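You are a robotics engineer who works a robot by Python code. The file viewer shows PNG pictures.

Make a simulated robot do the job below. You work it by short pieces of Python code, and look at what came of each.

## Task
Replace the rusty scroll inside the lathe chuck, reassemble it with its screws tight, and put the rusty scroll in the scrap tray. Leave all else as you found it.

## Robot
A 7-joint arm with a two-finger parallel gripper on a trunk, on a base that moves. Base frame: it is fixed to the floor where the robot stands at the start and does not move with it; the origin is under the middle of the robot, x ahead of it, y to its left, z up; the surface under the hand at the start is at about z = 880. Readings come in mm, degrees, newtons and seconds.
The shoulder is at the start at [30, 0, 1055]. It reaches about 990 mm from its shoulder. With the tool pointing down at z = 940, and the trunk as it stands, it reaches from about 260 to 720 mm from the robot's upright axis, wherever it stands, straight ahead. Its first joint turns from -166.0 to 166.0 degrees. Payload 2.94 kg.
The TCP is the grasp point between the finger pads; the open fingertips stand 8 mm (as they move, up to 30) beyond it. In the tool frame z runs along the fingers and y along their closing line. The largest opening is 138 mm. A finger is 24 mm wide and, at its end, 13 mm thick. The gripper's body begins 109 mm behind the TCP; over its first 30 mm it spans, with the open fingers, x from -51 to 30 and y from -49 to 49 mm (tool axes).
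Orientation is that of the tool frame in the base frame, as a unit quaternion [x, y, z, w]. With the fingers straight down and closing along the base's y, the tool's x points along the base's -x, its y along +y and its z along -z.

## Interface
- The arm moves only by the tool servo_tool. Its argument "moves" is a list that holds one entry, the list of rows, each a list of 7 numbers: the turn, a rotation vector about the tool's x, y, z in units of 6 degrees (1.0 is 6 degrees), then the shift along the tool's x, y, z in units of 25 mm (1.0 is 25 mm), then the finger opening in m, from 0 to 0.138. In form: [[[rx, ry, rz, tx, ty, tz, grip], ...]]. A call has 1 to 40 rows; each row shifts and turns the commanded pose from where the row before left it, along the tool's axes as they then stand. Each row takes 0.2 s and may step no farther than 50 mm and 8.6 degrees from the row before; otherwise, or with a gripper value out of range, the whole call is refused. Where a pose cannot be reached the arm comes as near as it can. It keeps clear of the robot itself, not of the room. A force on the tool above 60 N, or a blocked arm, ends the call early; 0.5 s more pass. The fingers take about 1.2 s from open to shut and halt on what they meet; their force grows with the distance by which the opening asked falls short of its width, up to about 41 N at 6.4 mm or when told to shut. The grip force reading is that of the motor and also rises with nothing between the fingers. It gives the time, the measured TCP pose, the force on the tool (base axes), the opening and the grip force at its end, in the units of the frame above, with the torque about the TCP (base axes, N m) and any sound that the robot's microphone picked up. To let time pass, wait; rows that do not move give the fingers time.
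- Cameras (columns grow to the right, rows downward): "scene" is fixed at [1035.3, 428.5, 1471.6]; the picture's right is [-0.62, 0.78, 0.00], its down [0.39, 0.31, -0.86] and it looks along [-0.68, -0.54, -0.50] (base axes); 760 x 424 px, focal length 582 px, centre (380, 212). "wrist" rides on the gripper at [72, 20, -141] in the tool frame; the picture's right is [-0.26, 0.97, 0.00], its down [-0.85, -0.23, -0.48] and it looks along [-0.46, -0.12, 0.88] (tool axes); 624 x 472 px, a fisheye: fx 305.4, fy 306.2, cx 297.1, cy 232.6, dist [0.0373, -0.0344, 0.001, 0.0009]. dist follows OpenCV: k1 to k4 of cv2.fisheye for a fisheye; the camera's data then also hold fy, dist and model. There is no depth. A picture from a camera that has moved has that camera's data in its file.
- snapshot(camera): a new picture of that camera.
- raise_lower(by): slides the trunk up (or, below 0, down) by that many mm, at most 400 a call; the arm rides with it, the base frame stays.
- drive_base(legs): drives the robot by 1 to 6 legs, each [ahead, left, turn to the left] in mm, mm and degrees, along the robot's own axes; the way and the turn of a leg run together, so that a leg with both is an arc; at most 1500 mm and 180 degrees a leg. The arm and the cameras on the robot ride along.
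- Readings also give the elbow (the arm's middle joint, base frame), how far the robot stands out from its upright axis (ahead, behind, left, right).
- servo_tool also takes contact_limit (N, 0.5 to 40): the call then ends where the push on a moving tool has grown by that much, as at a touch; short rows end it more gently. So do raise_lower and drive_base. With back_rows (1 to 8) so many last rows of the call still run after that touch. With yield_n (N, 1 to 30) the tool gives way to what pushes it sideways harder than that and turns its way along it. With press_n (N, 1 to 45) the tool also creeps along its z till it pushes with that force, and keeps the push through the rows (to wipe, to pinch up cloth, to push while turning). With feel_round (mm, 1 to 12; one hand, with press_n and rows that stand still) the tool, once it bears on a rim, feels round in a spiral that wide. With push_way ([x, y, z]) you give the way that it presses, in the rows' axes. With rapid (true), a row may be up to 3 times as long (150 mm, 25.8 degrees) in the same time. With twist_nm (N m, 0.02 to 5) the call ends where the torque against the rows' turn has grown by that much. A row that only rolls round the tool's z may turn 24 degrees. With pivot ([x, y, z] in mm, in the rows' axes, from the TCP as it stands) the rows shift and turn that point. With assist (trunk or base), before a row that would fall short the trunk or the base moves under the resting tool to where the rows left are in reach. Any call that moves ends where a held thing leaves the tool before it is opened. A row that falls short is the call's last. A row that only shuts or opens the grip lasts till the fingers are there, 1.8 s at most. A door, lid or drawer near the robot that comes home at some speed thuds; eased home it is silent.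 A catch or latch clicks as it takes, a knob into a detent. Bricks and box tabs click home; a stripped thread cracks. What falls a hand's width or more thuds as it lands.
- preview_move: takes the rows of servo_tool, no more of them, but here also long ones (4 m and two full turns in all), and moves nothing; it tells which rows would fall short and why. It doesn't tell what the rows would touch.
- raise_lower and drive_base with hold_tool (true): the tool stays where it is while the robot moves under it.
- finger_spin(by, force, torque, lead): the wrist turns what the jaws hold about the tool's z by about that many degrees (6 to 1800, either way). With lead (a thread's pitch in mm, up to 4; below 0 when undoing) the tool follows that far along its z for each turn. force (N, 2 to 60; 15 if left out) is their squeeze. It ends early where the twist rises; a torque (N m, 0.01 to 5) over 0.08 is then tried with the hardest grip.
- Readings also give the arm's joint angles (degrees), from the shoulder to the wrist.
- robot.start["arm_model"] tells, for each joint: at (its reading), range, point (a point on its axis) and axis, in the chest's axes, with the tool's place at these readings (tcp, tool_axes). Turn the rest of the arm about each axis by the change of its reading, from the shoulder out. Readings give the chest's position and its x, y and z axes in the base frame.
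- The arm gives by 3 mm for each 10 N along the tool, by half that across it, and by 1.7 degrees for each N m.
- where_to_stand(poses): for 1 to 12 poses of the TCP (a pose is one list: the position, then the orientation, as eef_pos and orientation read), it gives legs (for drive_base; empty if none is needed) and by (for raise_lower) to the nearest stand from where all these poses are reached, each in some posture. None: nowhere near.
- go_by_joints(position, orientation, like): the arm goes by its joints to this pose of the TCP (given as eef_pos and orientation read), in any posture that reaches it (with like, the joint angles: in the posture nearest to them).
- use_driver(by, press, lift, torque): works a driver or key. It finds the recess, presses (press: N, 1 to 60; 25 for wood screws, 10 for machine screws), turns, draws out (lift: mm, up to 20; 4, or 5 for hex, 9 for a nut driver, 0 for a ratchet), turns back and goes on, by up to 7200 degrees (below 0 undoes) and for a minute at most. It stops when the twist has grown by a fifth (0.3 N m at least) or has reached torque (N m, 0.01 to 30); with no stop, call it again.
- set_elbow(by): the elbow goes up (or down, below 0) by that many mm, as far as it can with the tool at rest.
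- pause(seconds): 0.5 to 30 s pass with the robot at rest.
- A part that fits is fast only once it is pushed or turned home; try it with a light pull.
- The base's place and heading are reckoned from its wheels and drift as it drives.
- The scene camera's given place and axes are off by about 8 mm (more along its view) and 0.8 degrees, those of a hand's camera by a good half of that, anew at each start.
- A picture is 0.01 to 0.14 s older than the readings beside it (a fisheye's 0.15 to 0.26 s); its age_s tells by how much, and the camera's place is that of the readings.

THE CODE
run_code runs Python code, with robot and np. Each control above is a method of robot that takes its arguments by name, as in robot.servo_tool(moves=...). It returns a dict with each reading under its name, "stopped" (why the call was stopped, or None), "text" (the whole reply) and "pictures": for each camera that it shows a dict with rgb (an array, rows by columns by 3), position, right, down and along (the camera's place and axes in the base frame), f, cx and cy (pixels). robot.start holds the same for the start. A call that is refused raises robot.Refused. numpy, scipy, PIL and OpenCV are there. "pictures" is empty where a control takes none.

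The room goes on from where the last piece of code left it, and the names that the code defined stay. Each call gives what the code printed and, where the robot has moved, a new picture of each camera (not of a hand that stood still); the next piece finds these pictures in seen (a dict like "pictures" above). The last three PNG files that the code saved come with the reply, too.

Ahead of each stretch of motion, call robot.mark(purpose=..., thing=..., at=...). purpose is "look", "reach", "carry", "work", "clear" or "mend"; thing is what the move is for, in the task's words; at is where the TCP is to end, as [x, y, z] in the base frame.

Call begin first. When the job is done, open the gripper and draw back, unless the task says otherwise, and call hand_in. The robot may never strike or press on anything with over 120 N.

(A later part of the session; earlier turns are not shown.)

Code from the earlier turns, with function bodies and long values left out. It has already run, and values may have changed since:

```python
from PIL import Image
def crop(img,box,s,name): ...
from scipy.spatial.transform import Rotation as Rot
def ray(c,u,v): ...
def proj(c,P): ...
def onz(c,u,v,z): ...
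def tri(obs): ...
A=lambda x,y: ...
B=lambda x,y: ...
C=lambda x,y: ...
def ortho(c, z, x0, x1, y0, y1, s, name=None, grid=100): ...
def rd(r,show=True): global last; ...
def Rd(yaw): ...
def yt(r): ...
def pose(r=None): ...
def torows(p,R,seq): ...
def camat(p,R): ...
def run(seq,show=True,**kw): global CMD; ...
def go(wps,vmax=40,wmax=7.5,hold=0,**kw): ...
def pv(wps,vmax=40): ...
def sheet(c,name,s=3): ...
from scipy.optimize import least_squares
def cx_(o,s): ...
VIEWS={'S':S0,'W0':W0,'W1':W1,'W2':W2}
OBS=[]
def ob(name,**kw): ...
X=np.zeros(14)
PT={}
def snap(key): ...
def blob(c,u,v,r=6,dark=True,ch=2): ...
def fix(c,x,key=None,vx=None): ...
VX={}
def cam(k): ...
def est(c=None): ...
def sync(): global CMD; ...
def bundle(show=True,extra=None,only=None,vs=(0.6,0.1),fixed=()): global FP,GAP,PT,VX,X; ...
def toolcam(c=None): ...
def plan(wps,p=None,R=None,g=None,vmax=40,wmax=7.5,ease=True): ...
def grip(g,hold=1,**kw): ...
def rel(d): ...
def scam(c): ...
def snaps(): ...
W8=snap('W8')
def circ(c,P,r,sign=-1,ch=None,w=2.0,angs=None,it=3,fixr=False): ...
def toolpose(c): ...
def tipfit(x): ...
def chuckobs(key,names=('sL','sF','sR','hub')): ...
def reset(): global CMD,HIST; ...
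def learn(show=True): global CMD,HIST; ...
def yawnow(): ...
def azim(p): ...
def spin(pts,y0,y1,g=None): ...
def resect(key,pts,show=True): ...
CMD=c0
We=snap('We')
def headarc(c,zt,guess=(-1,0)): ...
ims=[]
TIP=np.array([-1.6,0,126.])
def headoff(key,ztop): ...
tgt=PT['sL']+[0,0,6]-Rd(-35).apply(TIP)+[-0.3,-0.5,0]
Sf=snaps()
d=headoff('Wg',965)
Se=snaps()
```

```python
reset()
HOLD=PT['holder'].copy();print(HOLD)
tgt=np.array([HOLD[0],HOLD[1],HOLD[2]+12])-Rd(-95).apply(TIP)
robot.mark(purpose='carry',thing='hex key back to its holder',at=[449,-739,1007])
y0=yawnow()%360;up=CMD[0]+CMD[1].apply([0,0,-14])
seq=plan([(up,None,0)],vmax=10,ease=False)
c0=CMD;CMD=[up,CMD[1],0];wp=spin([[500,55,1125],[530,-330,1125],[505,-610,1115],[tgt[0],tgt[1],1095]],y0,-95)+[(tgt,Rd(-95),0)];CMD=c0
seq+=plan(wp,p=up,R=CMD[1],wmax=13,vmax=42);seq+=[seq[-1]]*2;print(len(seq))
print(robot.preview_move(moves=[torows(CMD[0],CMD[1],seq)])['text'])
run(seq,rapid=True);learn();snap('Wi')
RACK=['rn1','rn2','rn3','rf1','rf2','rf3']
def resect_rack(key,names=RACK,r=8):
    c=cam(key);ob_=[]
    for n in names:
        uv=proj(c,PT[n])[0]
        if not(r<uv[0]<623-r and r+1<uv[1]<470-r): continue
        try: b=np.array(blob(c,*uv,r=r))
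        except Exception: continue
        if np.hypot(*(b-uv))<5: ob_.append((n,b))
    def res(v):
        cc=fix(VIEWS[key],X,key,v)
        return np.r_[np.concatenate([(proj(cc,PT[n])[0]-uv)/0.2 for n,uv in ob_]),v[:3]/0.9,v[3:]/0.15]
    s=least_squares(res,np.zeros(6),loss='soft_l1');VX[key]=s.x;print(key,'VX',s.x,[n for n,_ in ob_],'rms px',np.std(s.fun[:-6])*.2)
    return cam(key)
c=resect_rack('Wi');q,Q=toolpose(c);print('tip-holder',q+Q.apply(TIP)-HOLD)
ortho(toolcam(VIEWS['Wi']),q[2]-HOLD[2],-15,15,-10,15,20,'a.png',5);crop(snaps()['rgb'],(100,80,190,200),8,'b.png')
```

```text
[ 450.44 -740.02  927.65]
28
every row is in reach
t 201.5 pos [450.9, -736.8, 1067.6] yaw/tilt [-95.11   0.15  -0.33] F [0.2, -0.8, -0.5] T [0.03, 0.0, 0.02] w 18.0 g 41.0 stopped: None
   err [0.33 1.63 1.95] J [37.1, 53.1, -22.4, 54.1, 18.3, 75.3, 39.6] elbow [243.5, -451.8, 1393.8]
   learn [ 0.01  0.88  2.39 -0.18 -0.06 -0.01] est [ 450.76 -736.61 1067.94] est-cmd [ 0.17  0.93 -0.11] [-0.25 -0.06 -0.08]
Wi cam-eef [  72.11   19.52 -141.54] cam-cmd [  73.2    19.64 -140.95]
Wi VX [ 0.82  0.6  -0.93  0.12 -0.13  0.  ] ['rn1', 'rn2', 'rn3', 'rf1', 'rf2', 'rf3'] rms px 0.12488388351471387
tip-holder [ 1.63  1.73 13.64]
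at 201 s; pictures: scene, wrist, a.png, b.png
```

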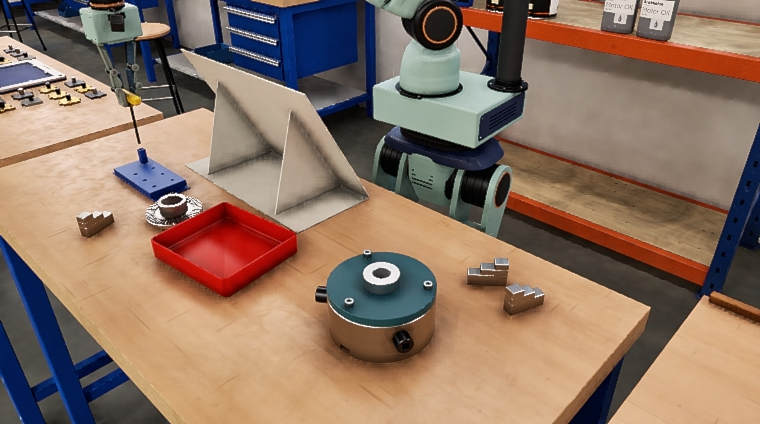

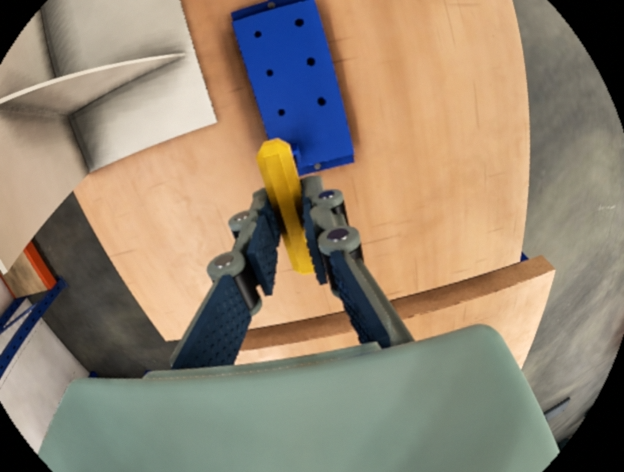

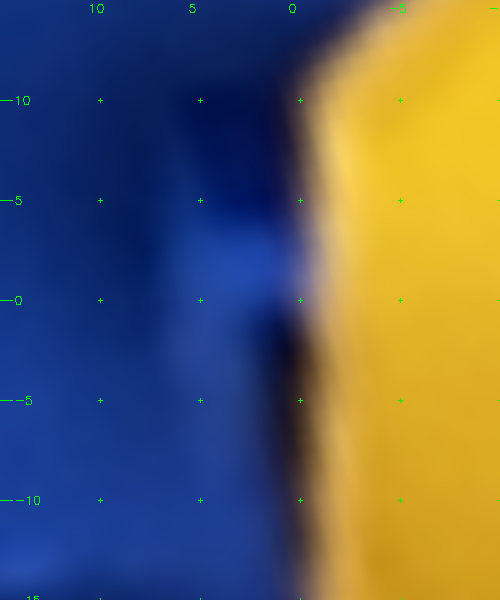

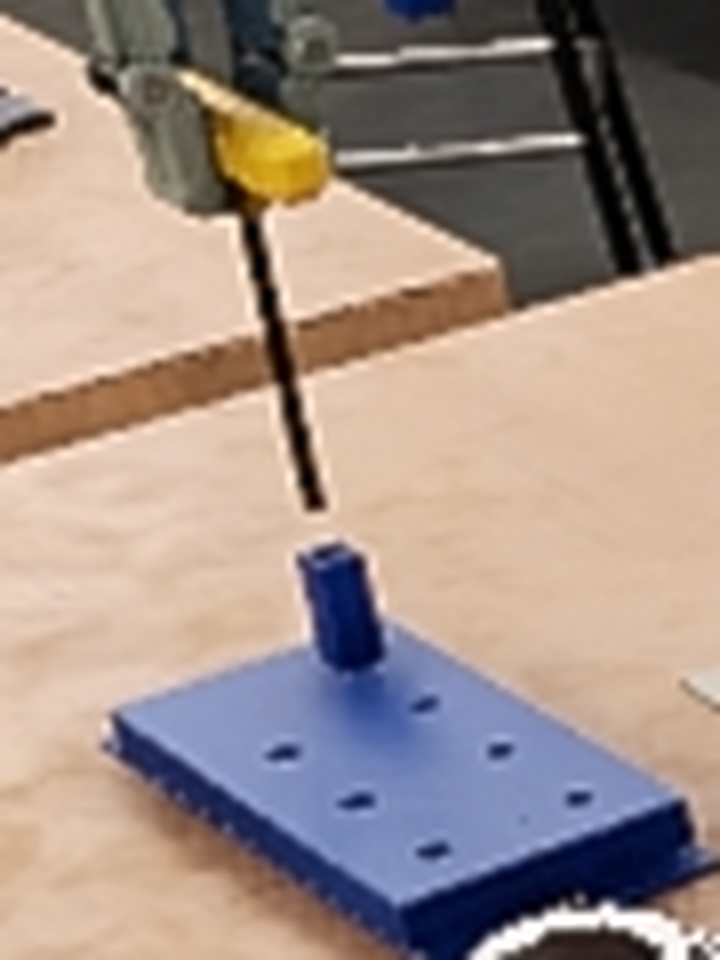

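```python
go([(rel([-1.5,-2.0,-8]),None,0)],hold=2);snap('Wj');c=resect_rack('Wj');q,Q=toolpose(c);d=q+Q.apply(TIP)-HOLD;print('tip-holder',d)
dd=-d[:2] if np.hypot(*d[:2])>0.7 else np.zeros(2)
r=go([(rel([dd[0],dd[1],-2]),None,0),(rel([dd[0],dd[1],-20]),None,0)],vmax=5,contact_limit=4)
```

```text
t 202.1 pos [449.5, -738.5, 1058.9] yaw/tilt [-95.11   0.15  -0.33] F [-0.2, 0.8, -0.3] T [0.01, 0.0, 0.02] w 18.0 g 40.8 stopped: None
   err [ 0.41  1.04 -1.15] J [37.4, 53.7, -22.2, 54.4, 18.4, 74.5, 39.2] elbow [245.0, -457.9, 1389.5]
Wj cam-eef [  72.53   19.58 -139.14] cam-cmd [  73.92   19.78 -137.85]
Wj VX [ 0.31 -0.61  1.41 -0.08 -0.05  0.13] ['rn1', 'rn2', 'rn3', 'rf1', 'rf2', 'rf3'] rms px 0.0817641173355308
tip-holder [-0.47 -0.82  4.91]
t 203.4 pos [448.6, -739.9, 1052.3] yaw/tilt [-95.11  -0.08   0.08] F [-0.8, 1.1, -1.6] T [0.13, 0.04, -0.01] w 18.0 g 40.9 stopped: stopped in row 4: the force on the tool changed by as much as was asked; the commanded pose now lies on the row's line, as far along as the tool got
time: 203.4
eef_pos: [448.6, -739.9, 1052.3]
orientation: [0.738, 0.675, 0.0, -0.001]
contact_force: [-0.8, 1.1, -1.6]
ft_torque: [0.13, 0.04, -0.01]
width: 18.0
grip_force: 40.9
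joint angles: [37.7, 54.6, -22.1, 53.8, 18.5, 74.6, 39.2]
elbow: [248.6, -458.3, 1386.9]
joints allow a turn about the tool's z of: [140.0, -230.0]
trunk travel left (down, up): [-424.0, 29.0]
robot x, y, heading: [-25.4, -257.0, 0.2]
stands out: [521.0, 283.0, 283.0, 533.0]
chest position: [-24.0, -258.4, 1203.9]
chest axes: [[1.0, 0.0022, 0.0001], [-0.0022, 1.0, 0.0], [-0.0001, 0.0, 1.0]]
stopped in row 4: the force on the tool changed by as much as was asked; the commanded pose now lies on the row's line, as far along as the tool got
at 203 s; pictures: scene, wrist
```

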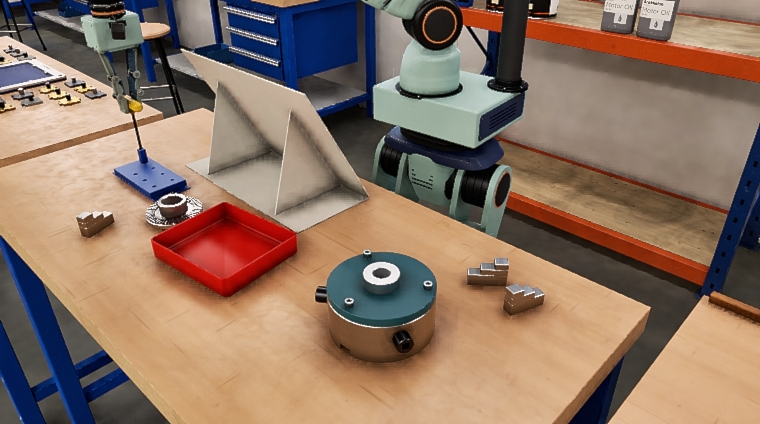

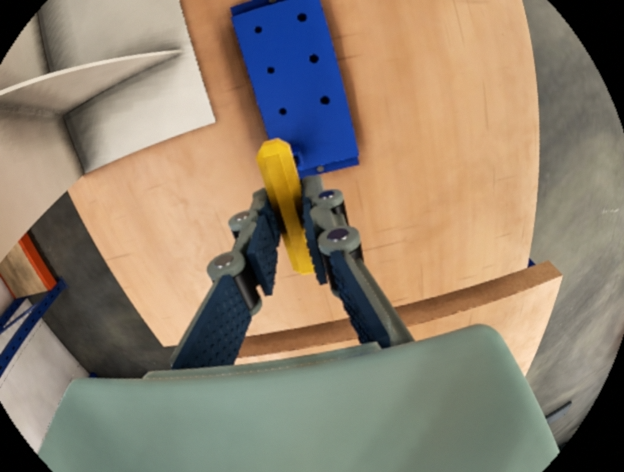

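```python
snap('Wk');c=resect_rack('Wk');q,Q=toolpose(c);d=q+Q.apply(TIP)-HOLD;print('tip-holder',d)
ortho(toolcam(VIEWS['Wk']),126,-15,15,-10,15,20,'a.png',5)
ortho(cam('W7'),927,435,465,-755,-725,20,'b.png',5)
def still(n,g=None): return [[[0,0,0,0,0,0,(CMD[2] if g is None else g)/1000]]*n]
r=rd(robot.servo_tool(moves=still(3),press_n=6,feel_round=3));print(r['text'])
```

```text
Wk cam-eef [  73.25   20.77 -140.03] cam-cmd [  73.25   20.77 -140.03]
Wk VX [ 0.69 -0.3   0.24 -0.04 -0.09  0.11] ['rn1', 'rn2', 'rn3', 'rf1', 'rf2', 'rf3'] rms px 0.08343048435161367
tip-holder [-0.92 -0.18 -1.96]
t 212.4 pos [448.2, -738.3, 1006.3] yaw/tilt [-94.94   0.23  -0.25] F [-0.2, 0.8, 1.3] T [0.07, 0.06, -0.03] w 18.0 g 40.7 stopped: stopped in row 3: it sank and bears again, or is held from two sides; the commanded pose is now the measured one
time: 212.4
eef_pos: [448.2, -738.3, 1006.3]
orientation: [0.737, 0.676, 0.0, 0.003]
contact_force: [-0.2, 0.8, 1.3]
mean force: [-0.78, 1.19, 2.47]
ft_torque: [0.07, 0.06, -0.03]
width: 18.0
grip_force: 40.7
joint angles: [37.4, 56.4, -21.3, 58.1, 19.1, 68.1, 38.3]
elbow: [250.6, -460.8, 1376.9]
joints allow a turn about the tool's z of: [150.0, -230.0]
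the tool went since the first touch: [-1.3, 1.2, -46.6]
trunk travel left (down, up): [-424.0, 29.0]
robot x, y, heading: [-25.4, -257.0, 0.2]
stands out: [519.0, 283.0, 283.0, 532.0]
chest position: [-24.1, -258.3, 1203.9]
chest axes: [[1.0, 0.0022, 0.0001], [-0.0022, 1.0, -0.0001], [-0.0001, 0.0001, 1.0]]
stopped in row 3: it sank and bears again, or is held from two sides; the commanded pose is now the measured one
at 212 s; pictures: scene, wrist, a.png, b.png
```

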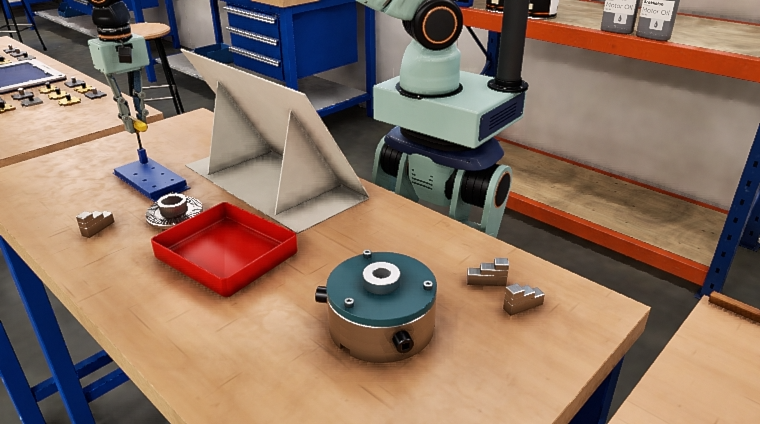

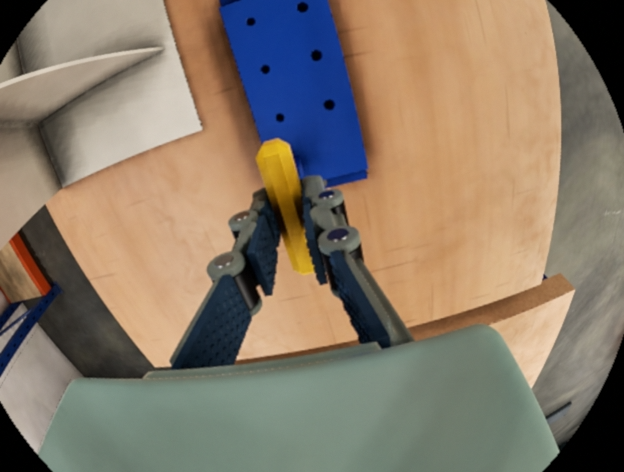

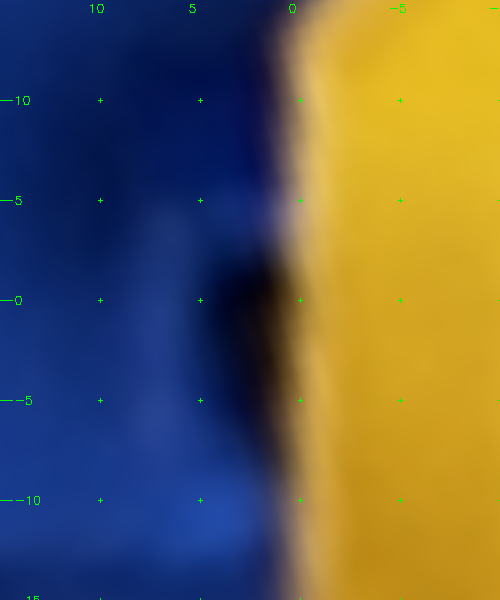

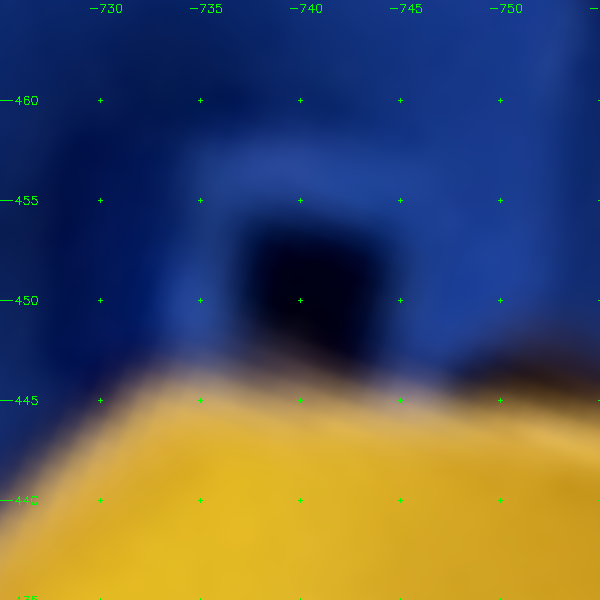

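```python
CMD=[*pose(),0.]
robot.mark(purpose='work',thing='hex key, turned clear of the rack holes',at=[450,-740,1007])
ax=CMD[0]+CMD[1].apply([-1.3,0,0]);seq=[]
for a in np.array([6,18,36,54,72,84,90]):
    Q=Rot.from_euler('z',-a,degrees=True)*CMD[1];seq.append((ax+[0,0,0.7]-Q.apply([-1.3,0,0]),Q,0.))
rows=[[0,0,float(a)/6,0,0,0,0] for a in (6,12,18,18,18,12,6)]
r=rd(robot.servo_tool(moves=[[[0,0,0,0,0,-0.03,0]]+rows],pivot=[-1.3,0,0],twist_nm=0.35));print(r['text'])
```

```text
t 214.4 pos [449.4, -739.5, 1004.9] yaw/tilt [174.96   0.33  -0.36] F [-1.7, 0.4, 1.5] T [0.24, 0.2, 0.04] w 18.0 g 41.7 stopped: None
time: 214.4
eef_pos: [449.4, -739.5, 1004.9]
orientation: [0.999, -0.044, 0.003, 0.003]
contact_force: [-1.7, 0.4, 1.5]
ft_torque: [0.24, 0.2, 0.04]
width: 18.0
grip_force: 41.7
joint angles: [30.6, 59.9, -37.3, 57.7, 33.6, 71.3, 121.9]
elbow: [275.8, -439.7, 1361.3]
joints allow a turn about the tool's z of: [60.0, -320.0]
trunk travel left (down, up): [-424.0, 29.0]
robot x, y, heading: [-25.4, -256.9, 0.2]
stands out: [565.0, 283.0, 283.0, 531.0]
chest position: [-24.1, -258.3, 1204.0]
chest axes: [[1.0, 0.0023, 0.0001], [-0.0023, 1.0, -0.0001], [-0.0001, 0.0001, 1.0]]
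at 214 s; pictures: scene, wrist
```

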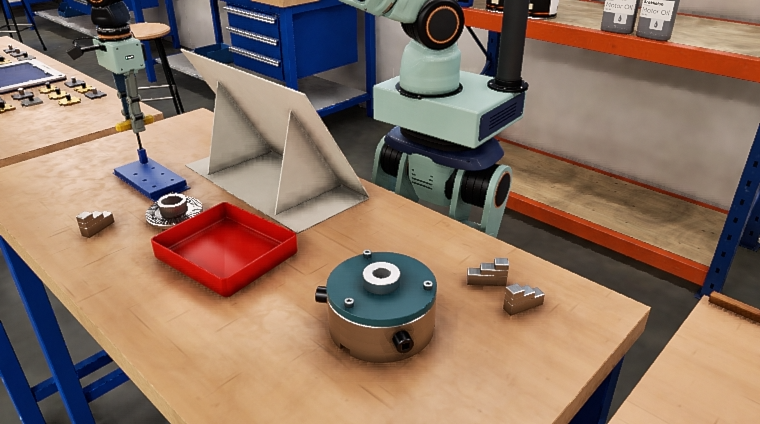

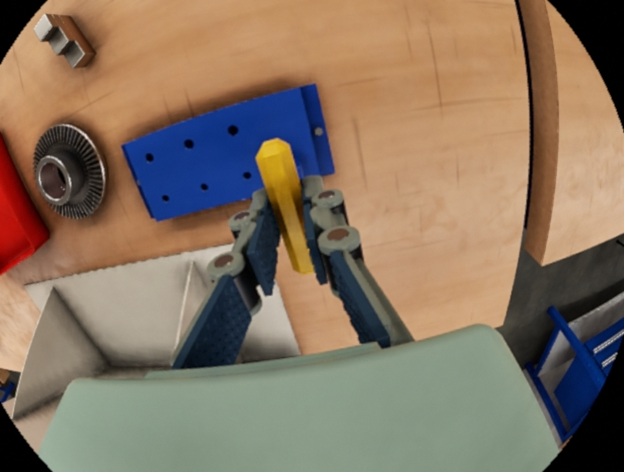

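```python
snap('Wl')
for n in RACK:
    uv=proj(cam('Wl'),PT[n])[0];b=blob(VIEWS['Wl'],*uv,r=7);print(n,np.array(b)-uv);ob(n,Wl=b)
CMD=[*est(),0.];HIST=[(CMD[0],CMD[1],CMD[0],CMD[1])];KEY2=CMD[0].copy()
robot.mark(purpose='clear',thing='hex key',at=[450,-740,1060])
seq=[(CMD[0],CMD[1],34.)]*1+plan([(rel([0,0,55]),Rd(175),34)],vmax=30)
run(seq);learn();snap('Wm')
tgt=np.array([PT['sR'][0],PT['sR'][1],1010.])
robot.mark(purpose='reach',thing='cover screw 1',at=[488.8,-37,988])
go([((500,-660,1075),Rd(-178),26),((525,-400,1075),Rd(-140),26),((495,-70,1050),Rd(-98),26),(tgt,Rd(-95),26)],hold=2);learn();snap('Wn')
crop(VIEWS['Wn']['rgb'],(200,80,420,280),6,'a.png')
```

```text
Wl cam-eef [  72.77   20.17 -141.73] cam-cmd [ -21.14   73.77 -140.49]
rn1 [-1.39 -3.26]
rn2 [-0.45 -2.31]
rn3 [-0.06 -1.09]
rf1 [ 0.28 -4.37]
rf2 [ 1.16 -3.17]
rf3 [ 1.56 -1.84]
t 215.9 pos [450.0, -740.9, 1060.1] yaw/tilt [174.96  -0.12  -0.11] F [-0.6, 0.5, -0.3] T [0.01, 0.0, 0.01] w 33.5 g 0.2 stopped: None
   err [ 0.06 -1.19 -0.21] J [31.4, 57.5, -38.2, 52.8, 32.1, 78.3, 123.5] elbow [271.2, -443.7, 1376.5]
   learn [ 0.7  -0.25  0.24 -0.03  0.05  0.03] est [ 451.29 -740.25 1060.78] est-cmd [ 0.65 -0.28  0.24] [-0.04  0.03  0.03]
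Wm cam-eef [  73.89   18.25 -142.4 ] cam-cmd [  73.46   19.12 -141.91]
t 220.6 pos [487.2, -36.4, 1010.8] yaw/tilt [-95.11   0.     0.  ] F [-0.1, -0.6, 0.3] T [-0.02, 0.03, 0.0] w 25.6 g 0.0 stopped: None
   err [-1.61  0.61  0.8 ] J [-36.3, 36.2, -16.0, 94.0, 12.0, 51.5, 111.0] elbow [207.0, -124.9, 1473.2]
   learn [-1.25  0.33  0.75  0.05 -0.    0.08] est [ 486.99  -36.15 1011.06] est-cmd [-0.58  0.53  0.31] [-0.06 -0.   -0.14]
Wn cam-eef [  72.     19.27 -141.5 ] cam-cmd [  72.3    19.1  -141.49]
at 221 s; pictures: scene, wrist, a.png
```

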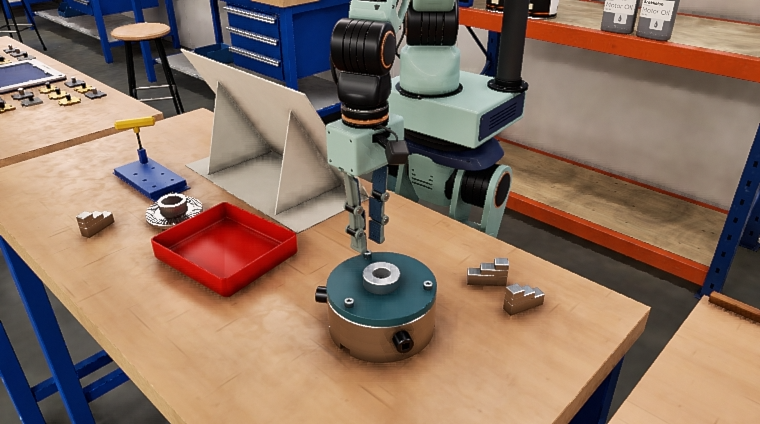

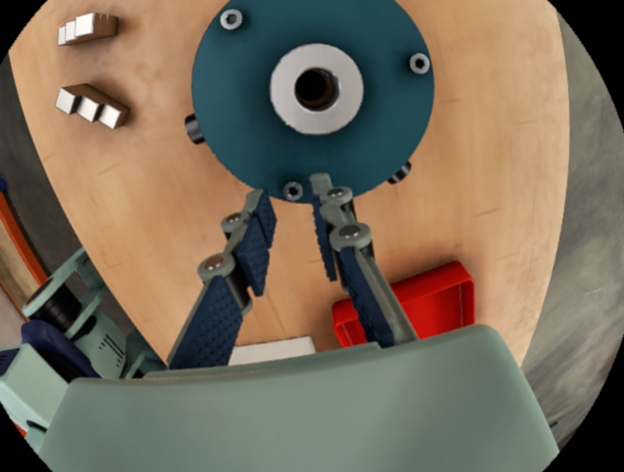

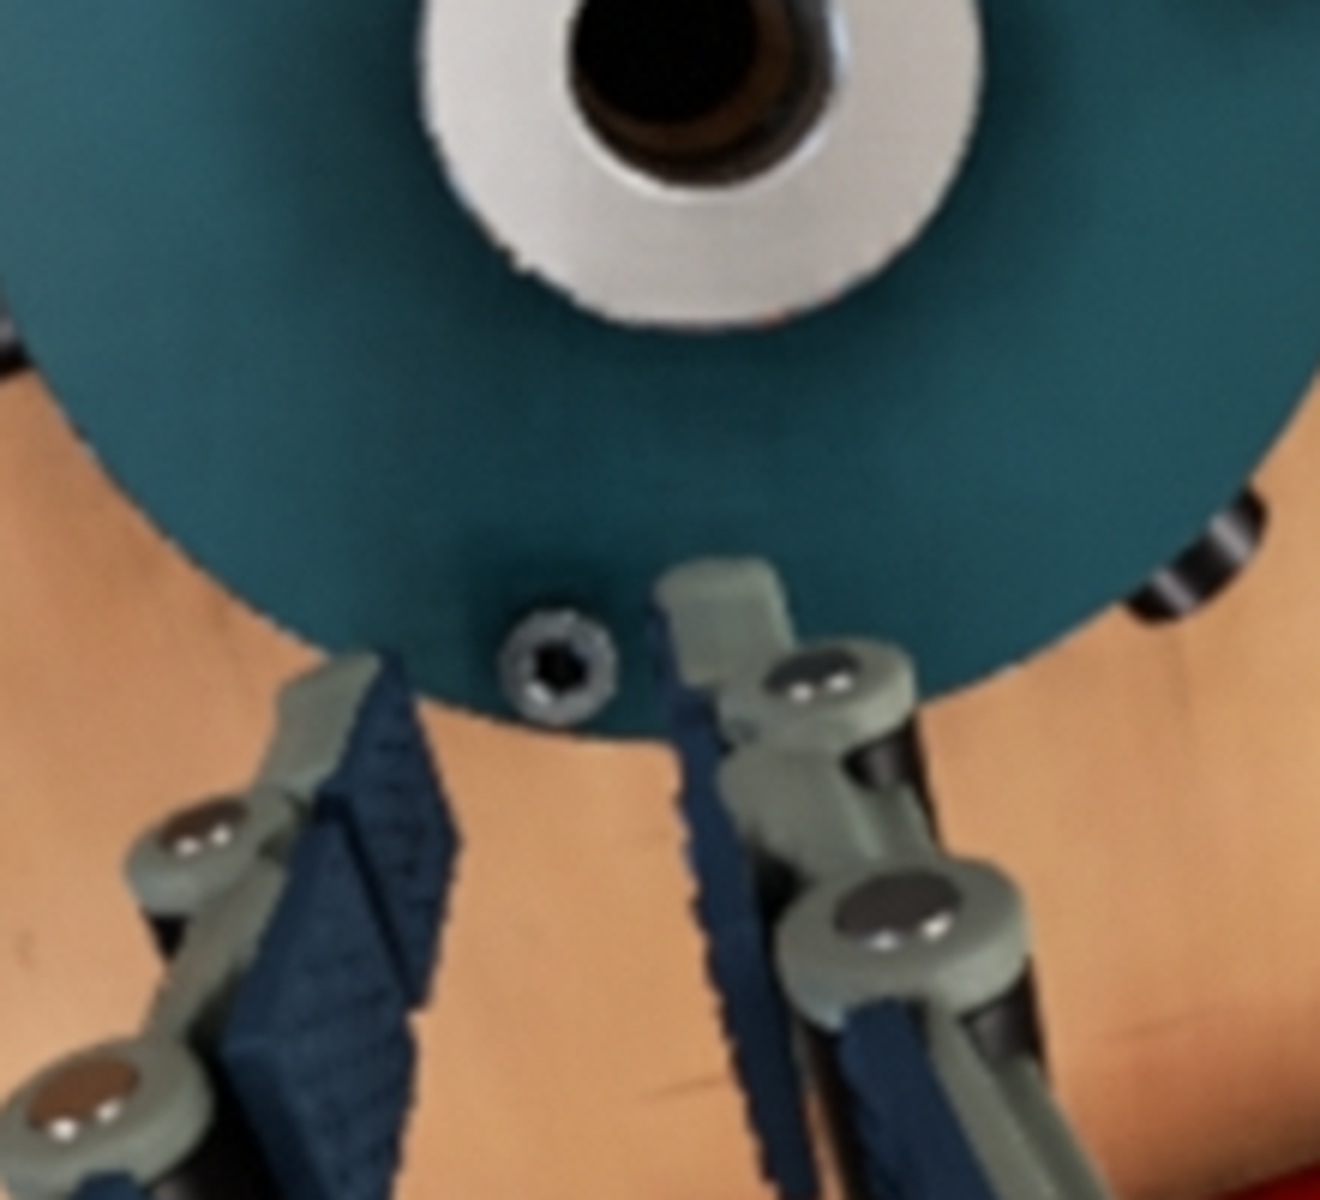

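```python
OBS[:]=[o for o in OBS if o[1]!='Wl']
c=cam('Wn');P,rr,e=circ(c,PT['hub'],27.1);print('hub',P,rr,e);ob('hub',Wn=proj(c,P)[0])
for n,dz in (('sL',.75),('sF',.75),('sR',2.25)):
    P,rr,e=circ(c,PT[n]+[0,0,dz],6.7,ch=0);print(n,P,rr,e)
    ob(n+'2',Wn=proj(c,P)[0])
for k,ns in (('Wb',['sR']),('Wh',['sR','sF'])):
    c=cam(k)
    for n in ns:
        P,rr,e=circ(c,PT[n]+[0,0,2.25 if n=='sR' else .75],6.7,ch=0);print(k,n,P,rr,e);ob(n+'2',**{k:proj(c,P)[0]})
chuckobs('Wb',('sL','hub'));chuckobs('Wh',('hub',))
ob('sL2',Wb=(0,0));OBS.pop()
OBS[:]=[o for o in OBS if o[0]!='sL2']
for k in ('Wi','Wj','Wm'):
    for n in RACK:
        uv=proj(cam(k),PT[n])[0]
        if k=='Wm' and n=='rn3': continue
        b=blob(VIEWS[k],*uv,r=7);ob(n,**{k:b})
def extra(P,x): return np.r_[(P['sR2']-P['sR']-[0,0,2.25])/0.2,(P['sF2']-P['sF']-[0,0,.75])/0.2,(P['sL'][2]-P['sR'][2])/.1,(P['sF'][2]-P['sR'][2])/.1,[(P[n][2]-P['rf1'][2])/.1 for n in RACK]]
bundle(extra=extra,only=['sL','sR','sF','hub','r'],vs=(0.8,0.14))
def headtool(key,ztop,r=6.7,guess=(0,0),ch=0,angs=None,sign=-1):
    p,R=est(VIEWS[key]);zt=p[2]-ztop;best=None
    for gx,gy in ((0,0),(2,0),(-2,0),(0,2),(0,-2)):
        P,rr,e=circ(toolcam(VIEWS[key]),[guess[0]+gx,guess[1]+gy,zt],r,ch=ch,angs=angs,sign=sign)
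        sc=e+0.3*abs(rr-r)
        if best is None or sc<best[0]: best=(sc,P,rr,e)
    _,P,rr,e=best;d=CMD[1].apply([P[0],P[1],0]);print('head in tool',P,'r',round(rr,2),'e',round(e,2),'-> move',d);return d
d=headtool('Wn',PT['sR'][2]+2.25)
```

```text
hub [523.93  20.96 974.41] 26.92276872775404 0.18911621307864096
sL [492.31  80.46 965.75] 6.55363770219208 0.09521777296028944
sF [591.19  18.19 966.12] 6.6560488078479585 0.10063991478319617
sR [487.8  -36.25 967.25] 6.501943791234025 0.33272975852115366
Wb sR [488.86 -36.95 967.25] 6.516518504185026 0.2432571847655155
Wh sR [487.89 -36.4  967.25] 6.4494762989055445 0.20111290005646051
Wh sF [591.62  17.27 966.12] 6.666049050972192 0.09517814360297885
Wb sL [-0.14 -0.08  0.  ] 6.56 0.12
Wb hub [ 0.1  -0.11  0.  ] 27.1 0.2
Wh hub [-0.28  0.01  0.  ] 26.95 0.21
X [  3.52   4.79 -21.9   -0.51  -0.39   0.15   3.21   2.43  -3.87  -0.75   0.06  -0.    -0.55   0.1 ] 
sd [1.92 3.44 2.44 0.18 0.11 0.12 0.44 0.71 1.5  0.13 0.12 0.1  1.41 1.38]
finger halfw 11.810071806431038 {31.7: (29.9, 0.6), 50.1: (29.9, 4.8), 138.2: (8.2, 0.4)} res [ 0.29  1.02 -0.15  0.68  0.16 -0.13 -0.77 -1.29 -0.26  0.19 -0.01 -0.15 -0.61  0.02 -0.09 -0.09  0.28  0.57 -0.1  -0.6 ]
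Wb [-0.07  1.68 -0.24  0.18  0.   -0.05]
Wh [ 0.03  0.06  0.28 -0.    0.    0.1 ]
Wi [ 0.65  0.68 -0.31  0.12 -0.11 -0.  ]
Wj [ 0.15 -0.44  0.58 -0.07 -0.03  0.04]
Wm [-0.28 -0.52 -0.4  -0.17  0.04  0.01]
Wn [ 0.56 -0.63  0.14 -0.06 -0.04 -0.04]
hub [524.77  20.24 974.57] [0.5 0.5 1.7] [('S', 0.4), ('W0', 0.3), ('W1', 0.3), ('W2', 0.3), ('W9', 0.1), ('W8', 0.1), ('Wa', 0.1), ('Wn', 0.2), ('Wb', 0.1), ('Wh', 0.4)]
rf1 [ 502.39 -617.73  895.39] [0.5 0.6 1.9] [('S', 0.2), ('W1', 0.2), ('W2', 0.2), ('W3', 0.2), ('W4', 0.1), ('W7', 0.1), ('Wi', 0.1), ('Wj', 0.2), ('Wm', 0.2)]
rf2 [ 498.89 -659.39  895.4 ] [0.5 0.6 1.9] [('S', 0.2), ('W1', 0.1), ('W2', 0.1), ('W3', 0.1), ('W4', 0.1), ('W5', 0.1), ('W7', 0.1), ('Wi', 0.2), ('Wj', 0.2), ('Wm', 0.1)]
rf3 [ 495.33 -701.12  895.39] [0.5 0.6 1.9] [('S', 0.2), ('W1', 0.1), ('W3', 0.1), ('W4', 0.0), ('W5', 0.2), ('W7', 0.1), ('Wi', 0.2), ('Wj', 0.2), ('Wm', 0.2)]
rn1 [ 460.7  -614.24  895.39] [0.5 0.6 1.9] [('S', 0.2), ('W2', 0.1), ('W3', 0.2), ('W4', 0.0), ('W5', 0.2), ('W7', 0.3), ('Wi', 0.1), ('Wj', 0.2), ('Wm', 0.3)]
rn2 [ 457.19 -655.94  895.39] [0.5 0.6 1.9] [('S', 0.2), ('W2', 0.2), ('W3', 0.1), ('W4', 0.0), ('W5', 0.1), ('W7', 0.1), ('Wi', 0.3), ('Wj', 0.2), ('Wm', 0.3)]
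rn3 [ 453.6  -697.67  895.39] [0.5 0.6 1.9] [('S', 0.4), ('W2', 0.1), ('W3', 0.1), ('W4', 0.0), ('W5', 0.2), ('W7', 0.1), ('Wi', 0.3), ('Wj', 0.3)]
sF [592.15  17.46 965.44] [0.6 0.6 1.7] [('S', 0.3), ('W0', 0.2), ('W1', 0.3), ('W2', 0.4), ('W8', 0.2), ('W9', 0.1), ('Wa', 0.1)]
sF2 [592.11  17.42 966.19] [0.6 0.6 1.7] [('Wn', 0.1), ('Wh', 0.3)]
sL [493.17  80.02 965.42] [0.5 0.6 1.7] [('S', 0.5), ('W0', 0.2), ('W1', 0.2), ('W2', 0.1), ('W8', 0.1), ('W9', 0.2), ('Wa', 0.1), ('Wb', 0.1)]
sR [488.46 -36.95 965.43] [0.5 0.6 1.7] [('S', 0.1), ('W1', 0.2), ('W2', 0.1), ('W8', 0.1)]
sR2 [488.47 -36.91 967.67] [0.5 0.6 1.7] [('Wn', 0.1), ('Wb', 0.1), ('Wh', 0.4)]
head in tool [ 0.12  1.1  43.38] r 6.49 e 0.32 -> move [1.11 0.03 0.  ]
at 221 s; pictures: none, as the robot has not moved
```

```python
go([(np.r_[CMD[0][:2]+d[:2],989.0],None,22)],vmax=12,hold=1);snap('Wo');d=headtool('Wo',PT['sR'][2]+2.25)
robot.mark(purpose='work',thing='cover screw 1',at=[488.5,-37,998])
if np.hypot(*d[:2])>0.9: go([(rel(d),None,22)])
r=rd(robot.finger_spin(by=-1800,force=15,lead=-1.25));print(r['text'])
snap('Wp');crop(VIEWS['Wp']['rgb'],(220,120,380,280),6,'a.png');crop(snaps()['rgb'],(330,200,410,290),9,'b.png')
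```

```text
t 221.7 pos [489.9, -36.3, 989.1] yaw/tilt [-95.11   0.     0.  ] F [0.4, 0.1, 0.7] T [-0.01, 0.0, -0.03] w 21.2 g 0.0 stopped: None
   err [1.23 0.35 0.1 ] J [-35.9, 38.6, -15.5, 94.0, 12.8, 49.1, 110.5] elbow [216.1, -119.8, 1464.9]
Wo cam-eef [  72.2    19.25 -140.5 ] cam-cmd [  72.71   20.67 -140.54]
head in tool [-1.54 -1.13 21.19] r 6.28 e 0.51 -> move [-1.26 -1.43 -0.  ]
t 222.2 pos [488.7, -37.5, 989.0] yaw/tilt [-95.11   0.01   0.16] F [0.6, 0.9, 3.1] T [0.05, 0.02, -0.01] w 21.5 g 0.2 stopped: None
   err [1.29 0.59 0.  ] J [-35.7, 38.5, -15.5, 94.3, 12.8, 48.9, 110.3] elbow [216.1, -119.8, 1464.9]
t 267.9 pos [487.0, -37.5, 995.7] yaw/tilt [-145.2     0.4    -0.12] F [0.4, -0.5, -0.7] T [-0.04, -0.04, 0.01] w 12.6 g 40.8 stopped: it has come off its thread and is still held
time: 267.9
eef_pos: [487.0, -37.5, 995.7]
orientation: [0.954, 0.299, 0.003, 0.002]
contact_force: [0.4, -0.5, -0.7]
ft_torque: [-0.04, -0.04, 0.01]
width: 12.6
grip_force: 40.8
joint angles: [9.3, 47.6, 50.1, 94.6, -42.3, 58.0, -159.8]
elbow: [289.1, -278.2, 1426.2]
trunk travel left (down, up): [-424.0, 29.0]
robot x, y, heading: [-25.4, -257.0, 0.2]
stands out: [602.0, 283.0, 283.0, 283.0]
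chest position: [-24.0, -258.5, 1204.0]
chest axes: [[1.0, 0.0022, 0.0], [-0.0022, 1.0, 0.0], [0.0, 0.0, 1.0]]
fingers rolled: -850.0
strokes: 5
stopped: it has come off its thread and is still held
Wp cam-eef [  73.33   20.26 -140.26] cam-cmd [  32.15   67.88 -147.38]
at 268 s; pictures: scene, wrist, a.png, b.png
```

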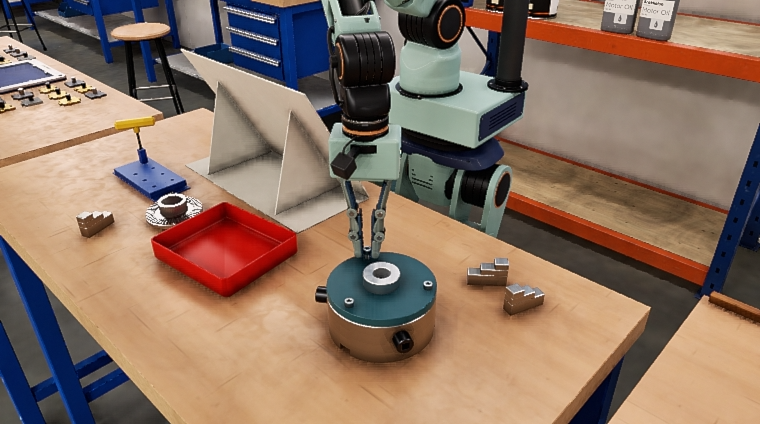

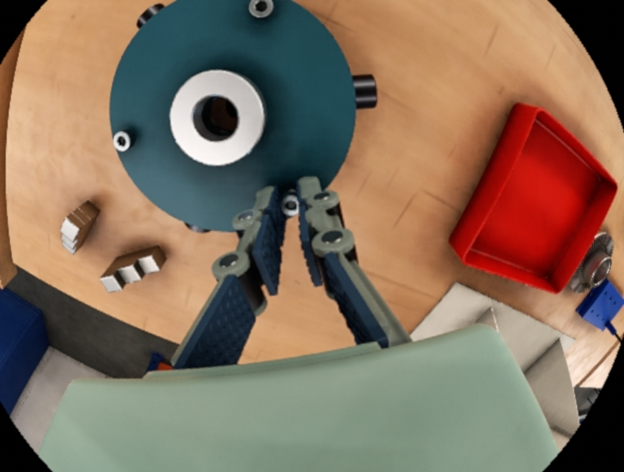

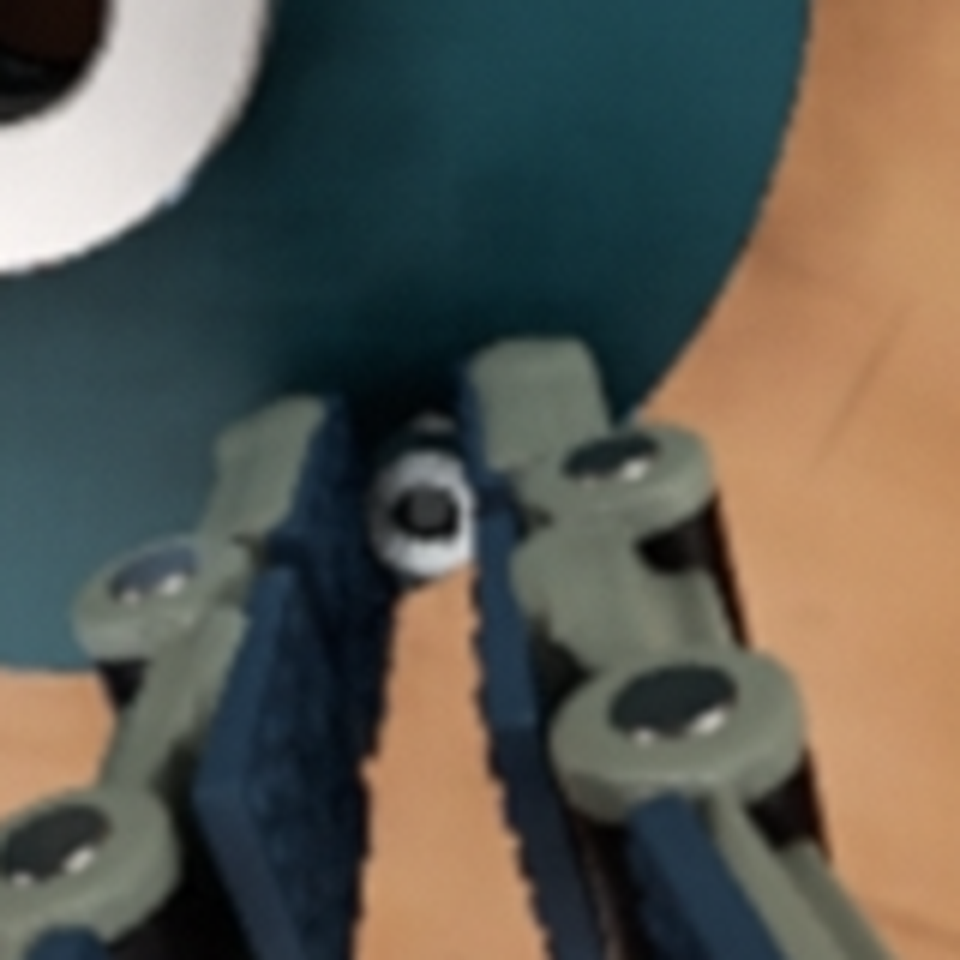

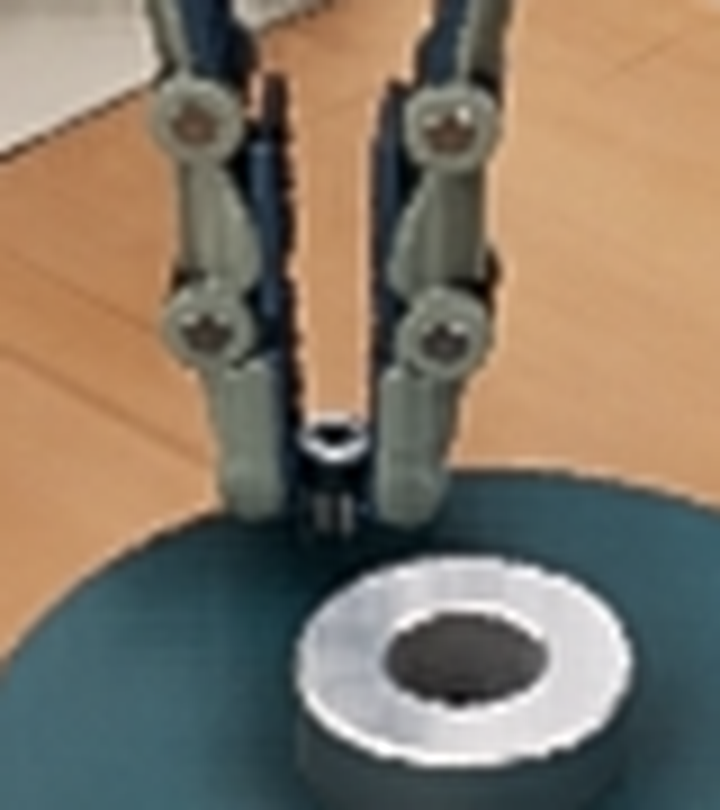

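```python
CMD[2]=0.;reset()
robot.mark(purpose='carry',thing='cover screw 1 to the rack',at=[502.4,-617.7,928])
go([(CMD[0]+CMD[1].apply([0,0,-16]),None,0),(rel([0,-3,42]),None,0)],vmax=12,hold=1);learn();snap('Wq');Sq=snaps()
crop(VIEWS['Wq']['rgb'],(250,150,340,240),10,'a.png');crop(Sq['rgb'],(340,190,400,270),12,'b.png')
ortho(toolcam(VIEWS['Wq']),21.5,-20,20,-15,15,20,'c.png',5);
```

```text
t 269.3 pos [486.7, -38.6, 1039.4] yaw/tilt [-145.2     0.36   -0.01] F [0.2, -0.5, 1.0] T [0.03, -0.02, 0.0] w 12.6 g 40.7 stopped: None
   err [-1.21  1.57  2.08] J [11.3, 43.9, 53.0, 93.5, -38.9, 62.3, -162.0] elbow [270.9, -284.7, 1447.6]
   learn [-0.44  0.62  1.37  0.04  0.   -0.  ] est [ 487.03  -38.89 1040.06] est-cmd [-0.44  0.65  1.37] [0.06 0.02 0.  ]
Wq cam-eef [  71.66   20.6  -142.36] cam-cmd [  71.58   19.6  -143.04]
at 269 s; pictures: scene, wrist, a.png, b.png, c.png
```

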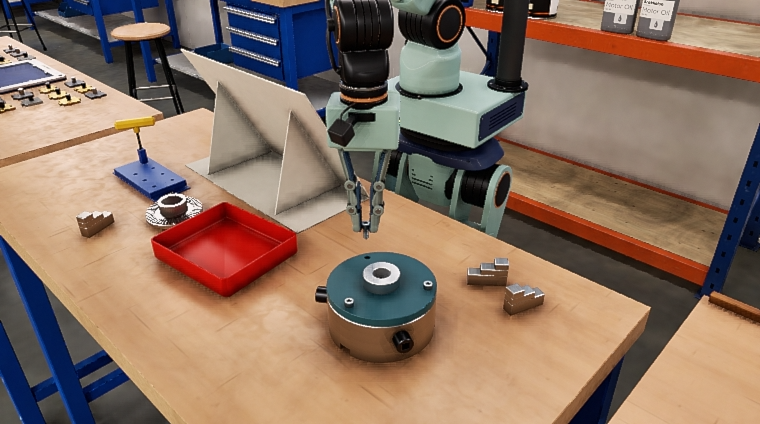

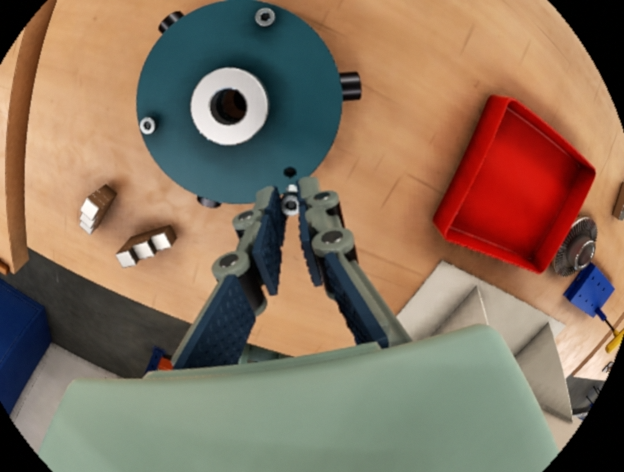

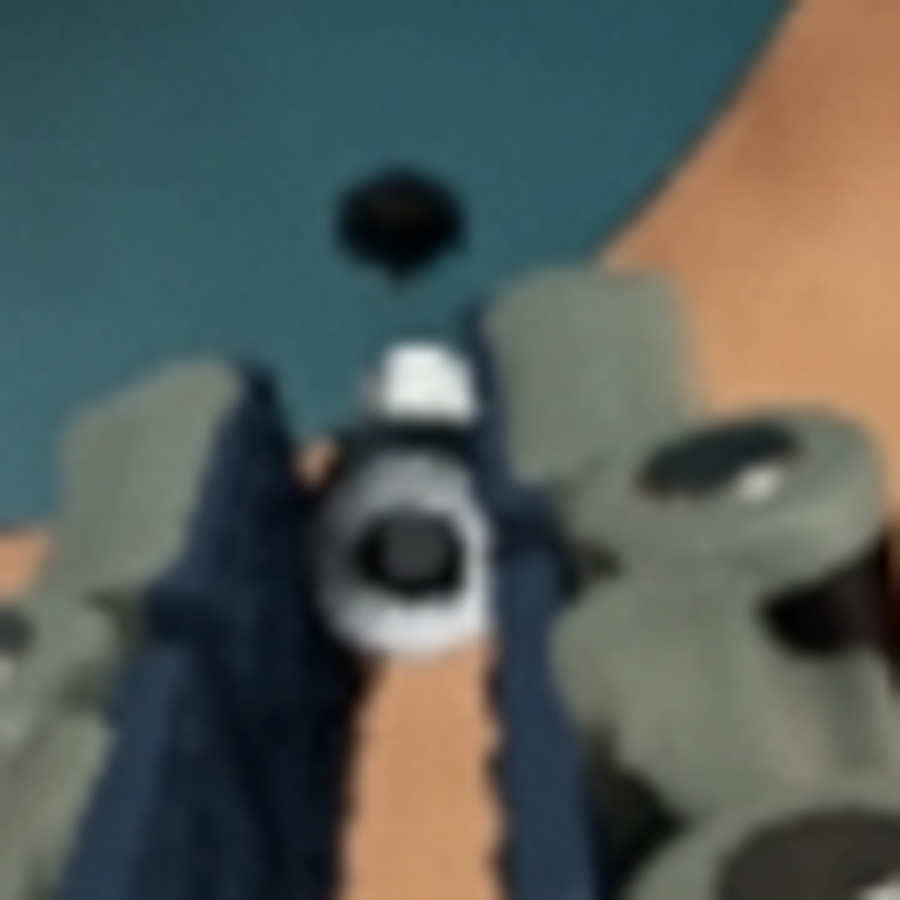

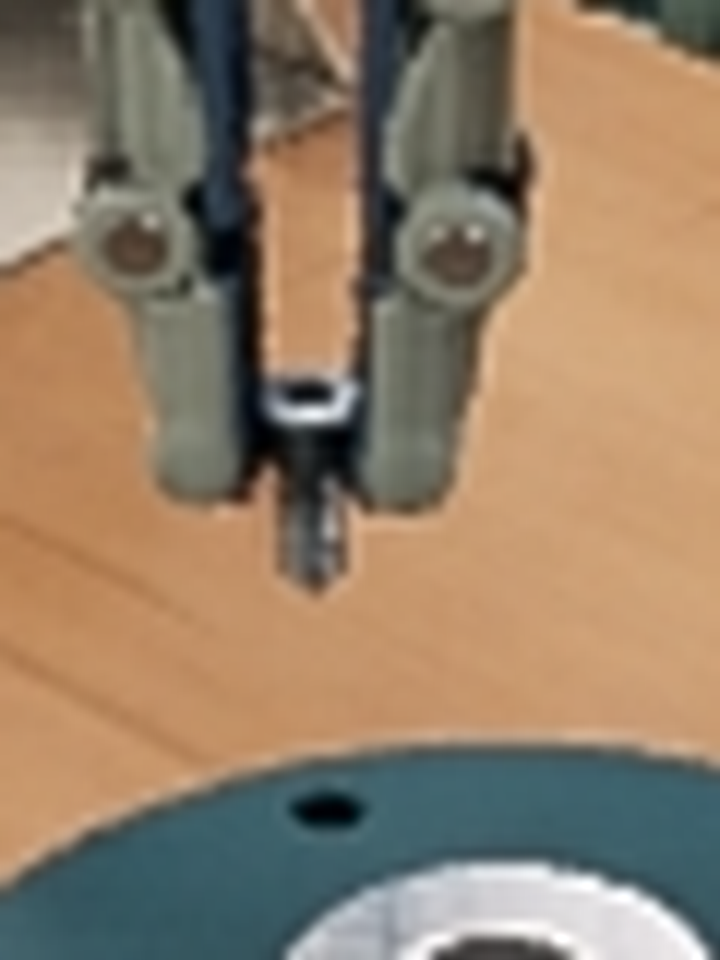

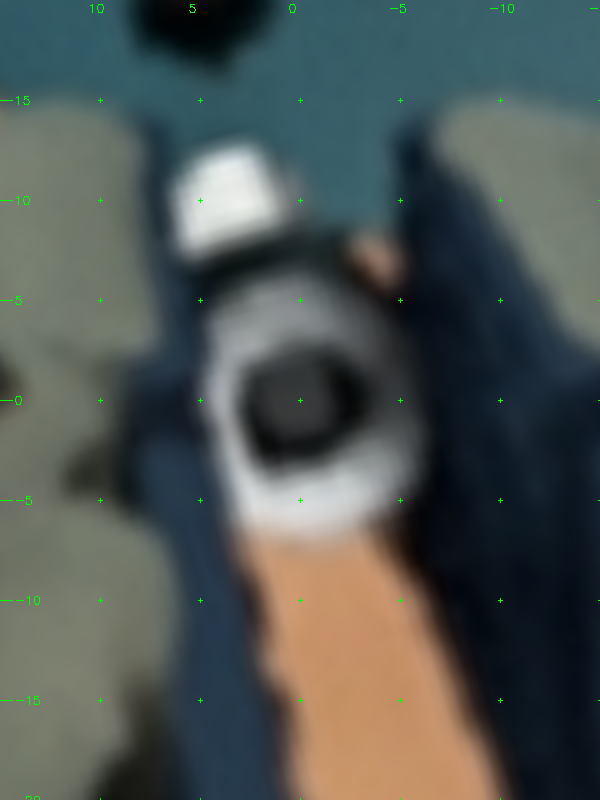

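```python
def rackoff(key,n,tip):
    c=resect_rack(key,[m for m in RACK if m in FREE]);q,Q=toolpose(c);d=PT[n]-(q+Q.apply(tip));print('hole - tip',d);return d
FREE=set(RACK);STIP=np.array([0.3,-0.3,46.])
h=PT['rf1'];tgt=np.array([h[0],h[1],h[2]+8])-Rd(85).apply(STIP)
wp=[((510,-200,1050),Rd(180),0),((512,-500,1025),Rd(110),0),((tgt[0],tgt[1]+8,985),Rd(85),0),(tgt,Rd(85),0)]
pv(wp);go(wp,hold=2);learn();snap('Wr');d=rackoff('Wr','rf1',STIP)
crop(VIEWS['Wr']['rgb'],(200,20,400,240),5,'a.png');crop(snaps()['rgb'],(70,40,270,220),5,'b.png')
```

```text
every row is in reach
t 273.8 pos [501.0, -620.0, 947.9] yaw/tilt [85.06  0.32 -0.18] F [0.2, 0.3, 0.3] T [0.03, 0.01, 0.03] w 12.6 g 40.8 stopped: None
   err [-1.12 -2.59 -1.49] J [46.9, 53.8, 18.5, 73.3, -18.1, 55.3, -110.3] elbow [227.1, -476.3, 1387.5]
   learn [-0.08 -0.86 -0.86  0.04 -0.09 -0.01] est [ 501.83 -620.08  947.62] est-cmd [-0.2  -1.81 -0.92] [-0.2  -0.2   0.08]
Wr cam-eef [  71.55   18.02 -140.42] cam-cmd [  72.91   19.43 -139.95]
Wr VX [ 0.18  0.68 -0.32  0.01 -0.03 -0.05] ['rn1', 'rn2', 'rn3', 'rf2', 'rf3'] rms px 0.1622436202467138
hole - tip [-0.98  2.12 -5.66]
at 274 s; pictures: scene, wrist, a.png, b.png
```

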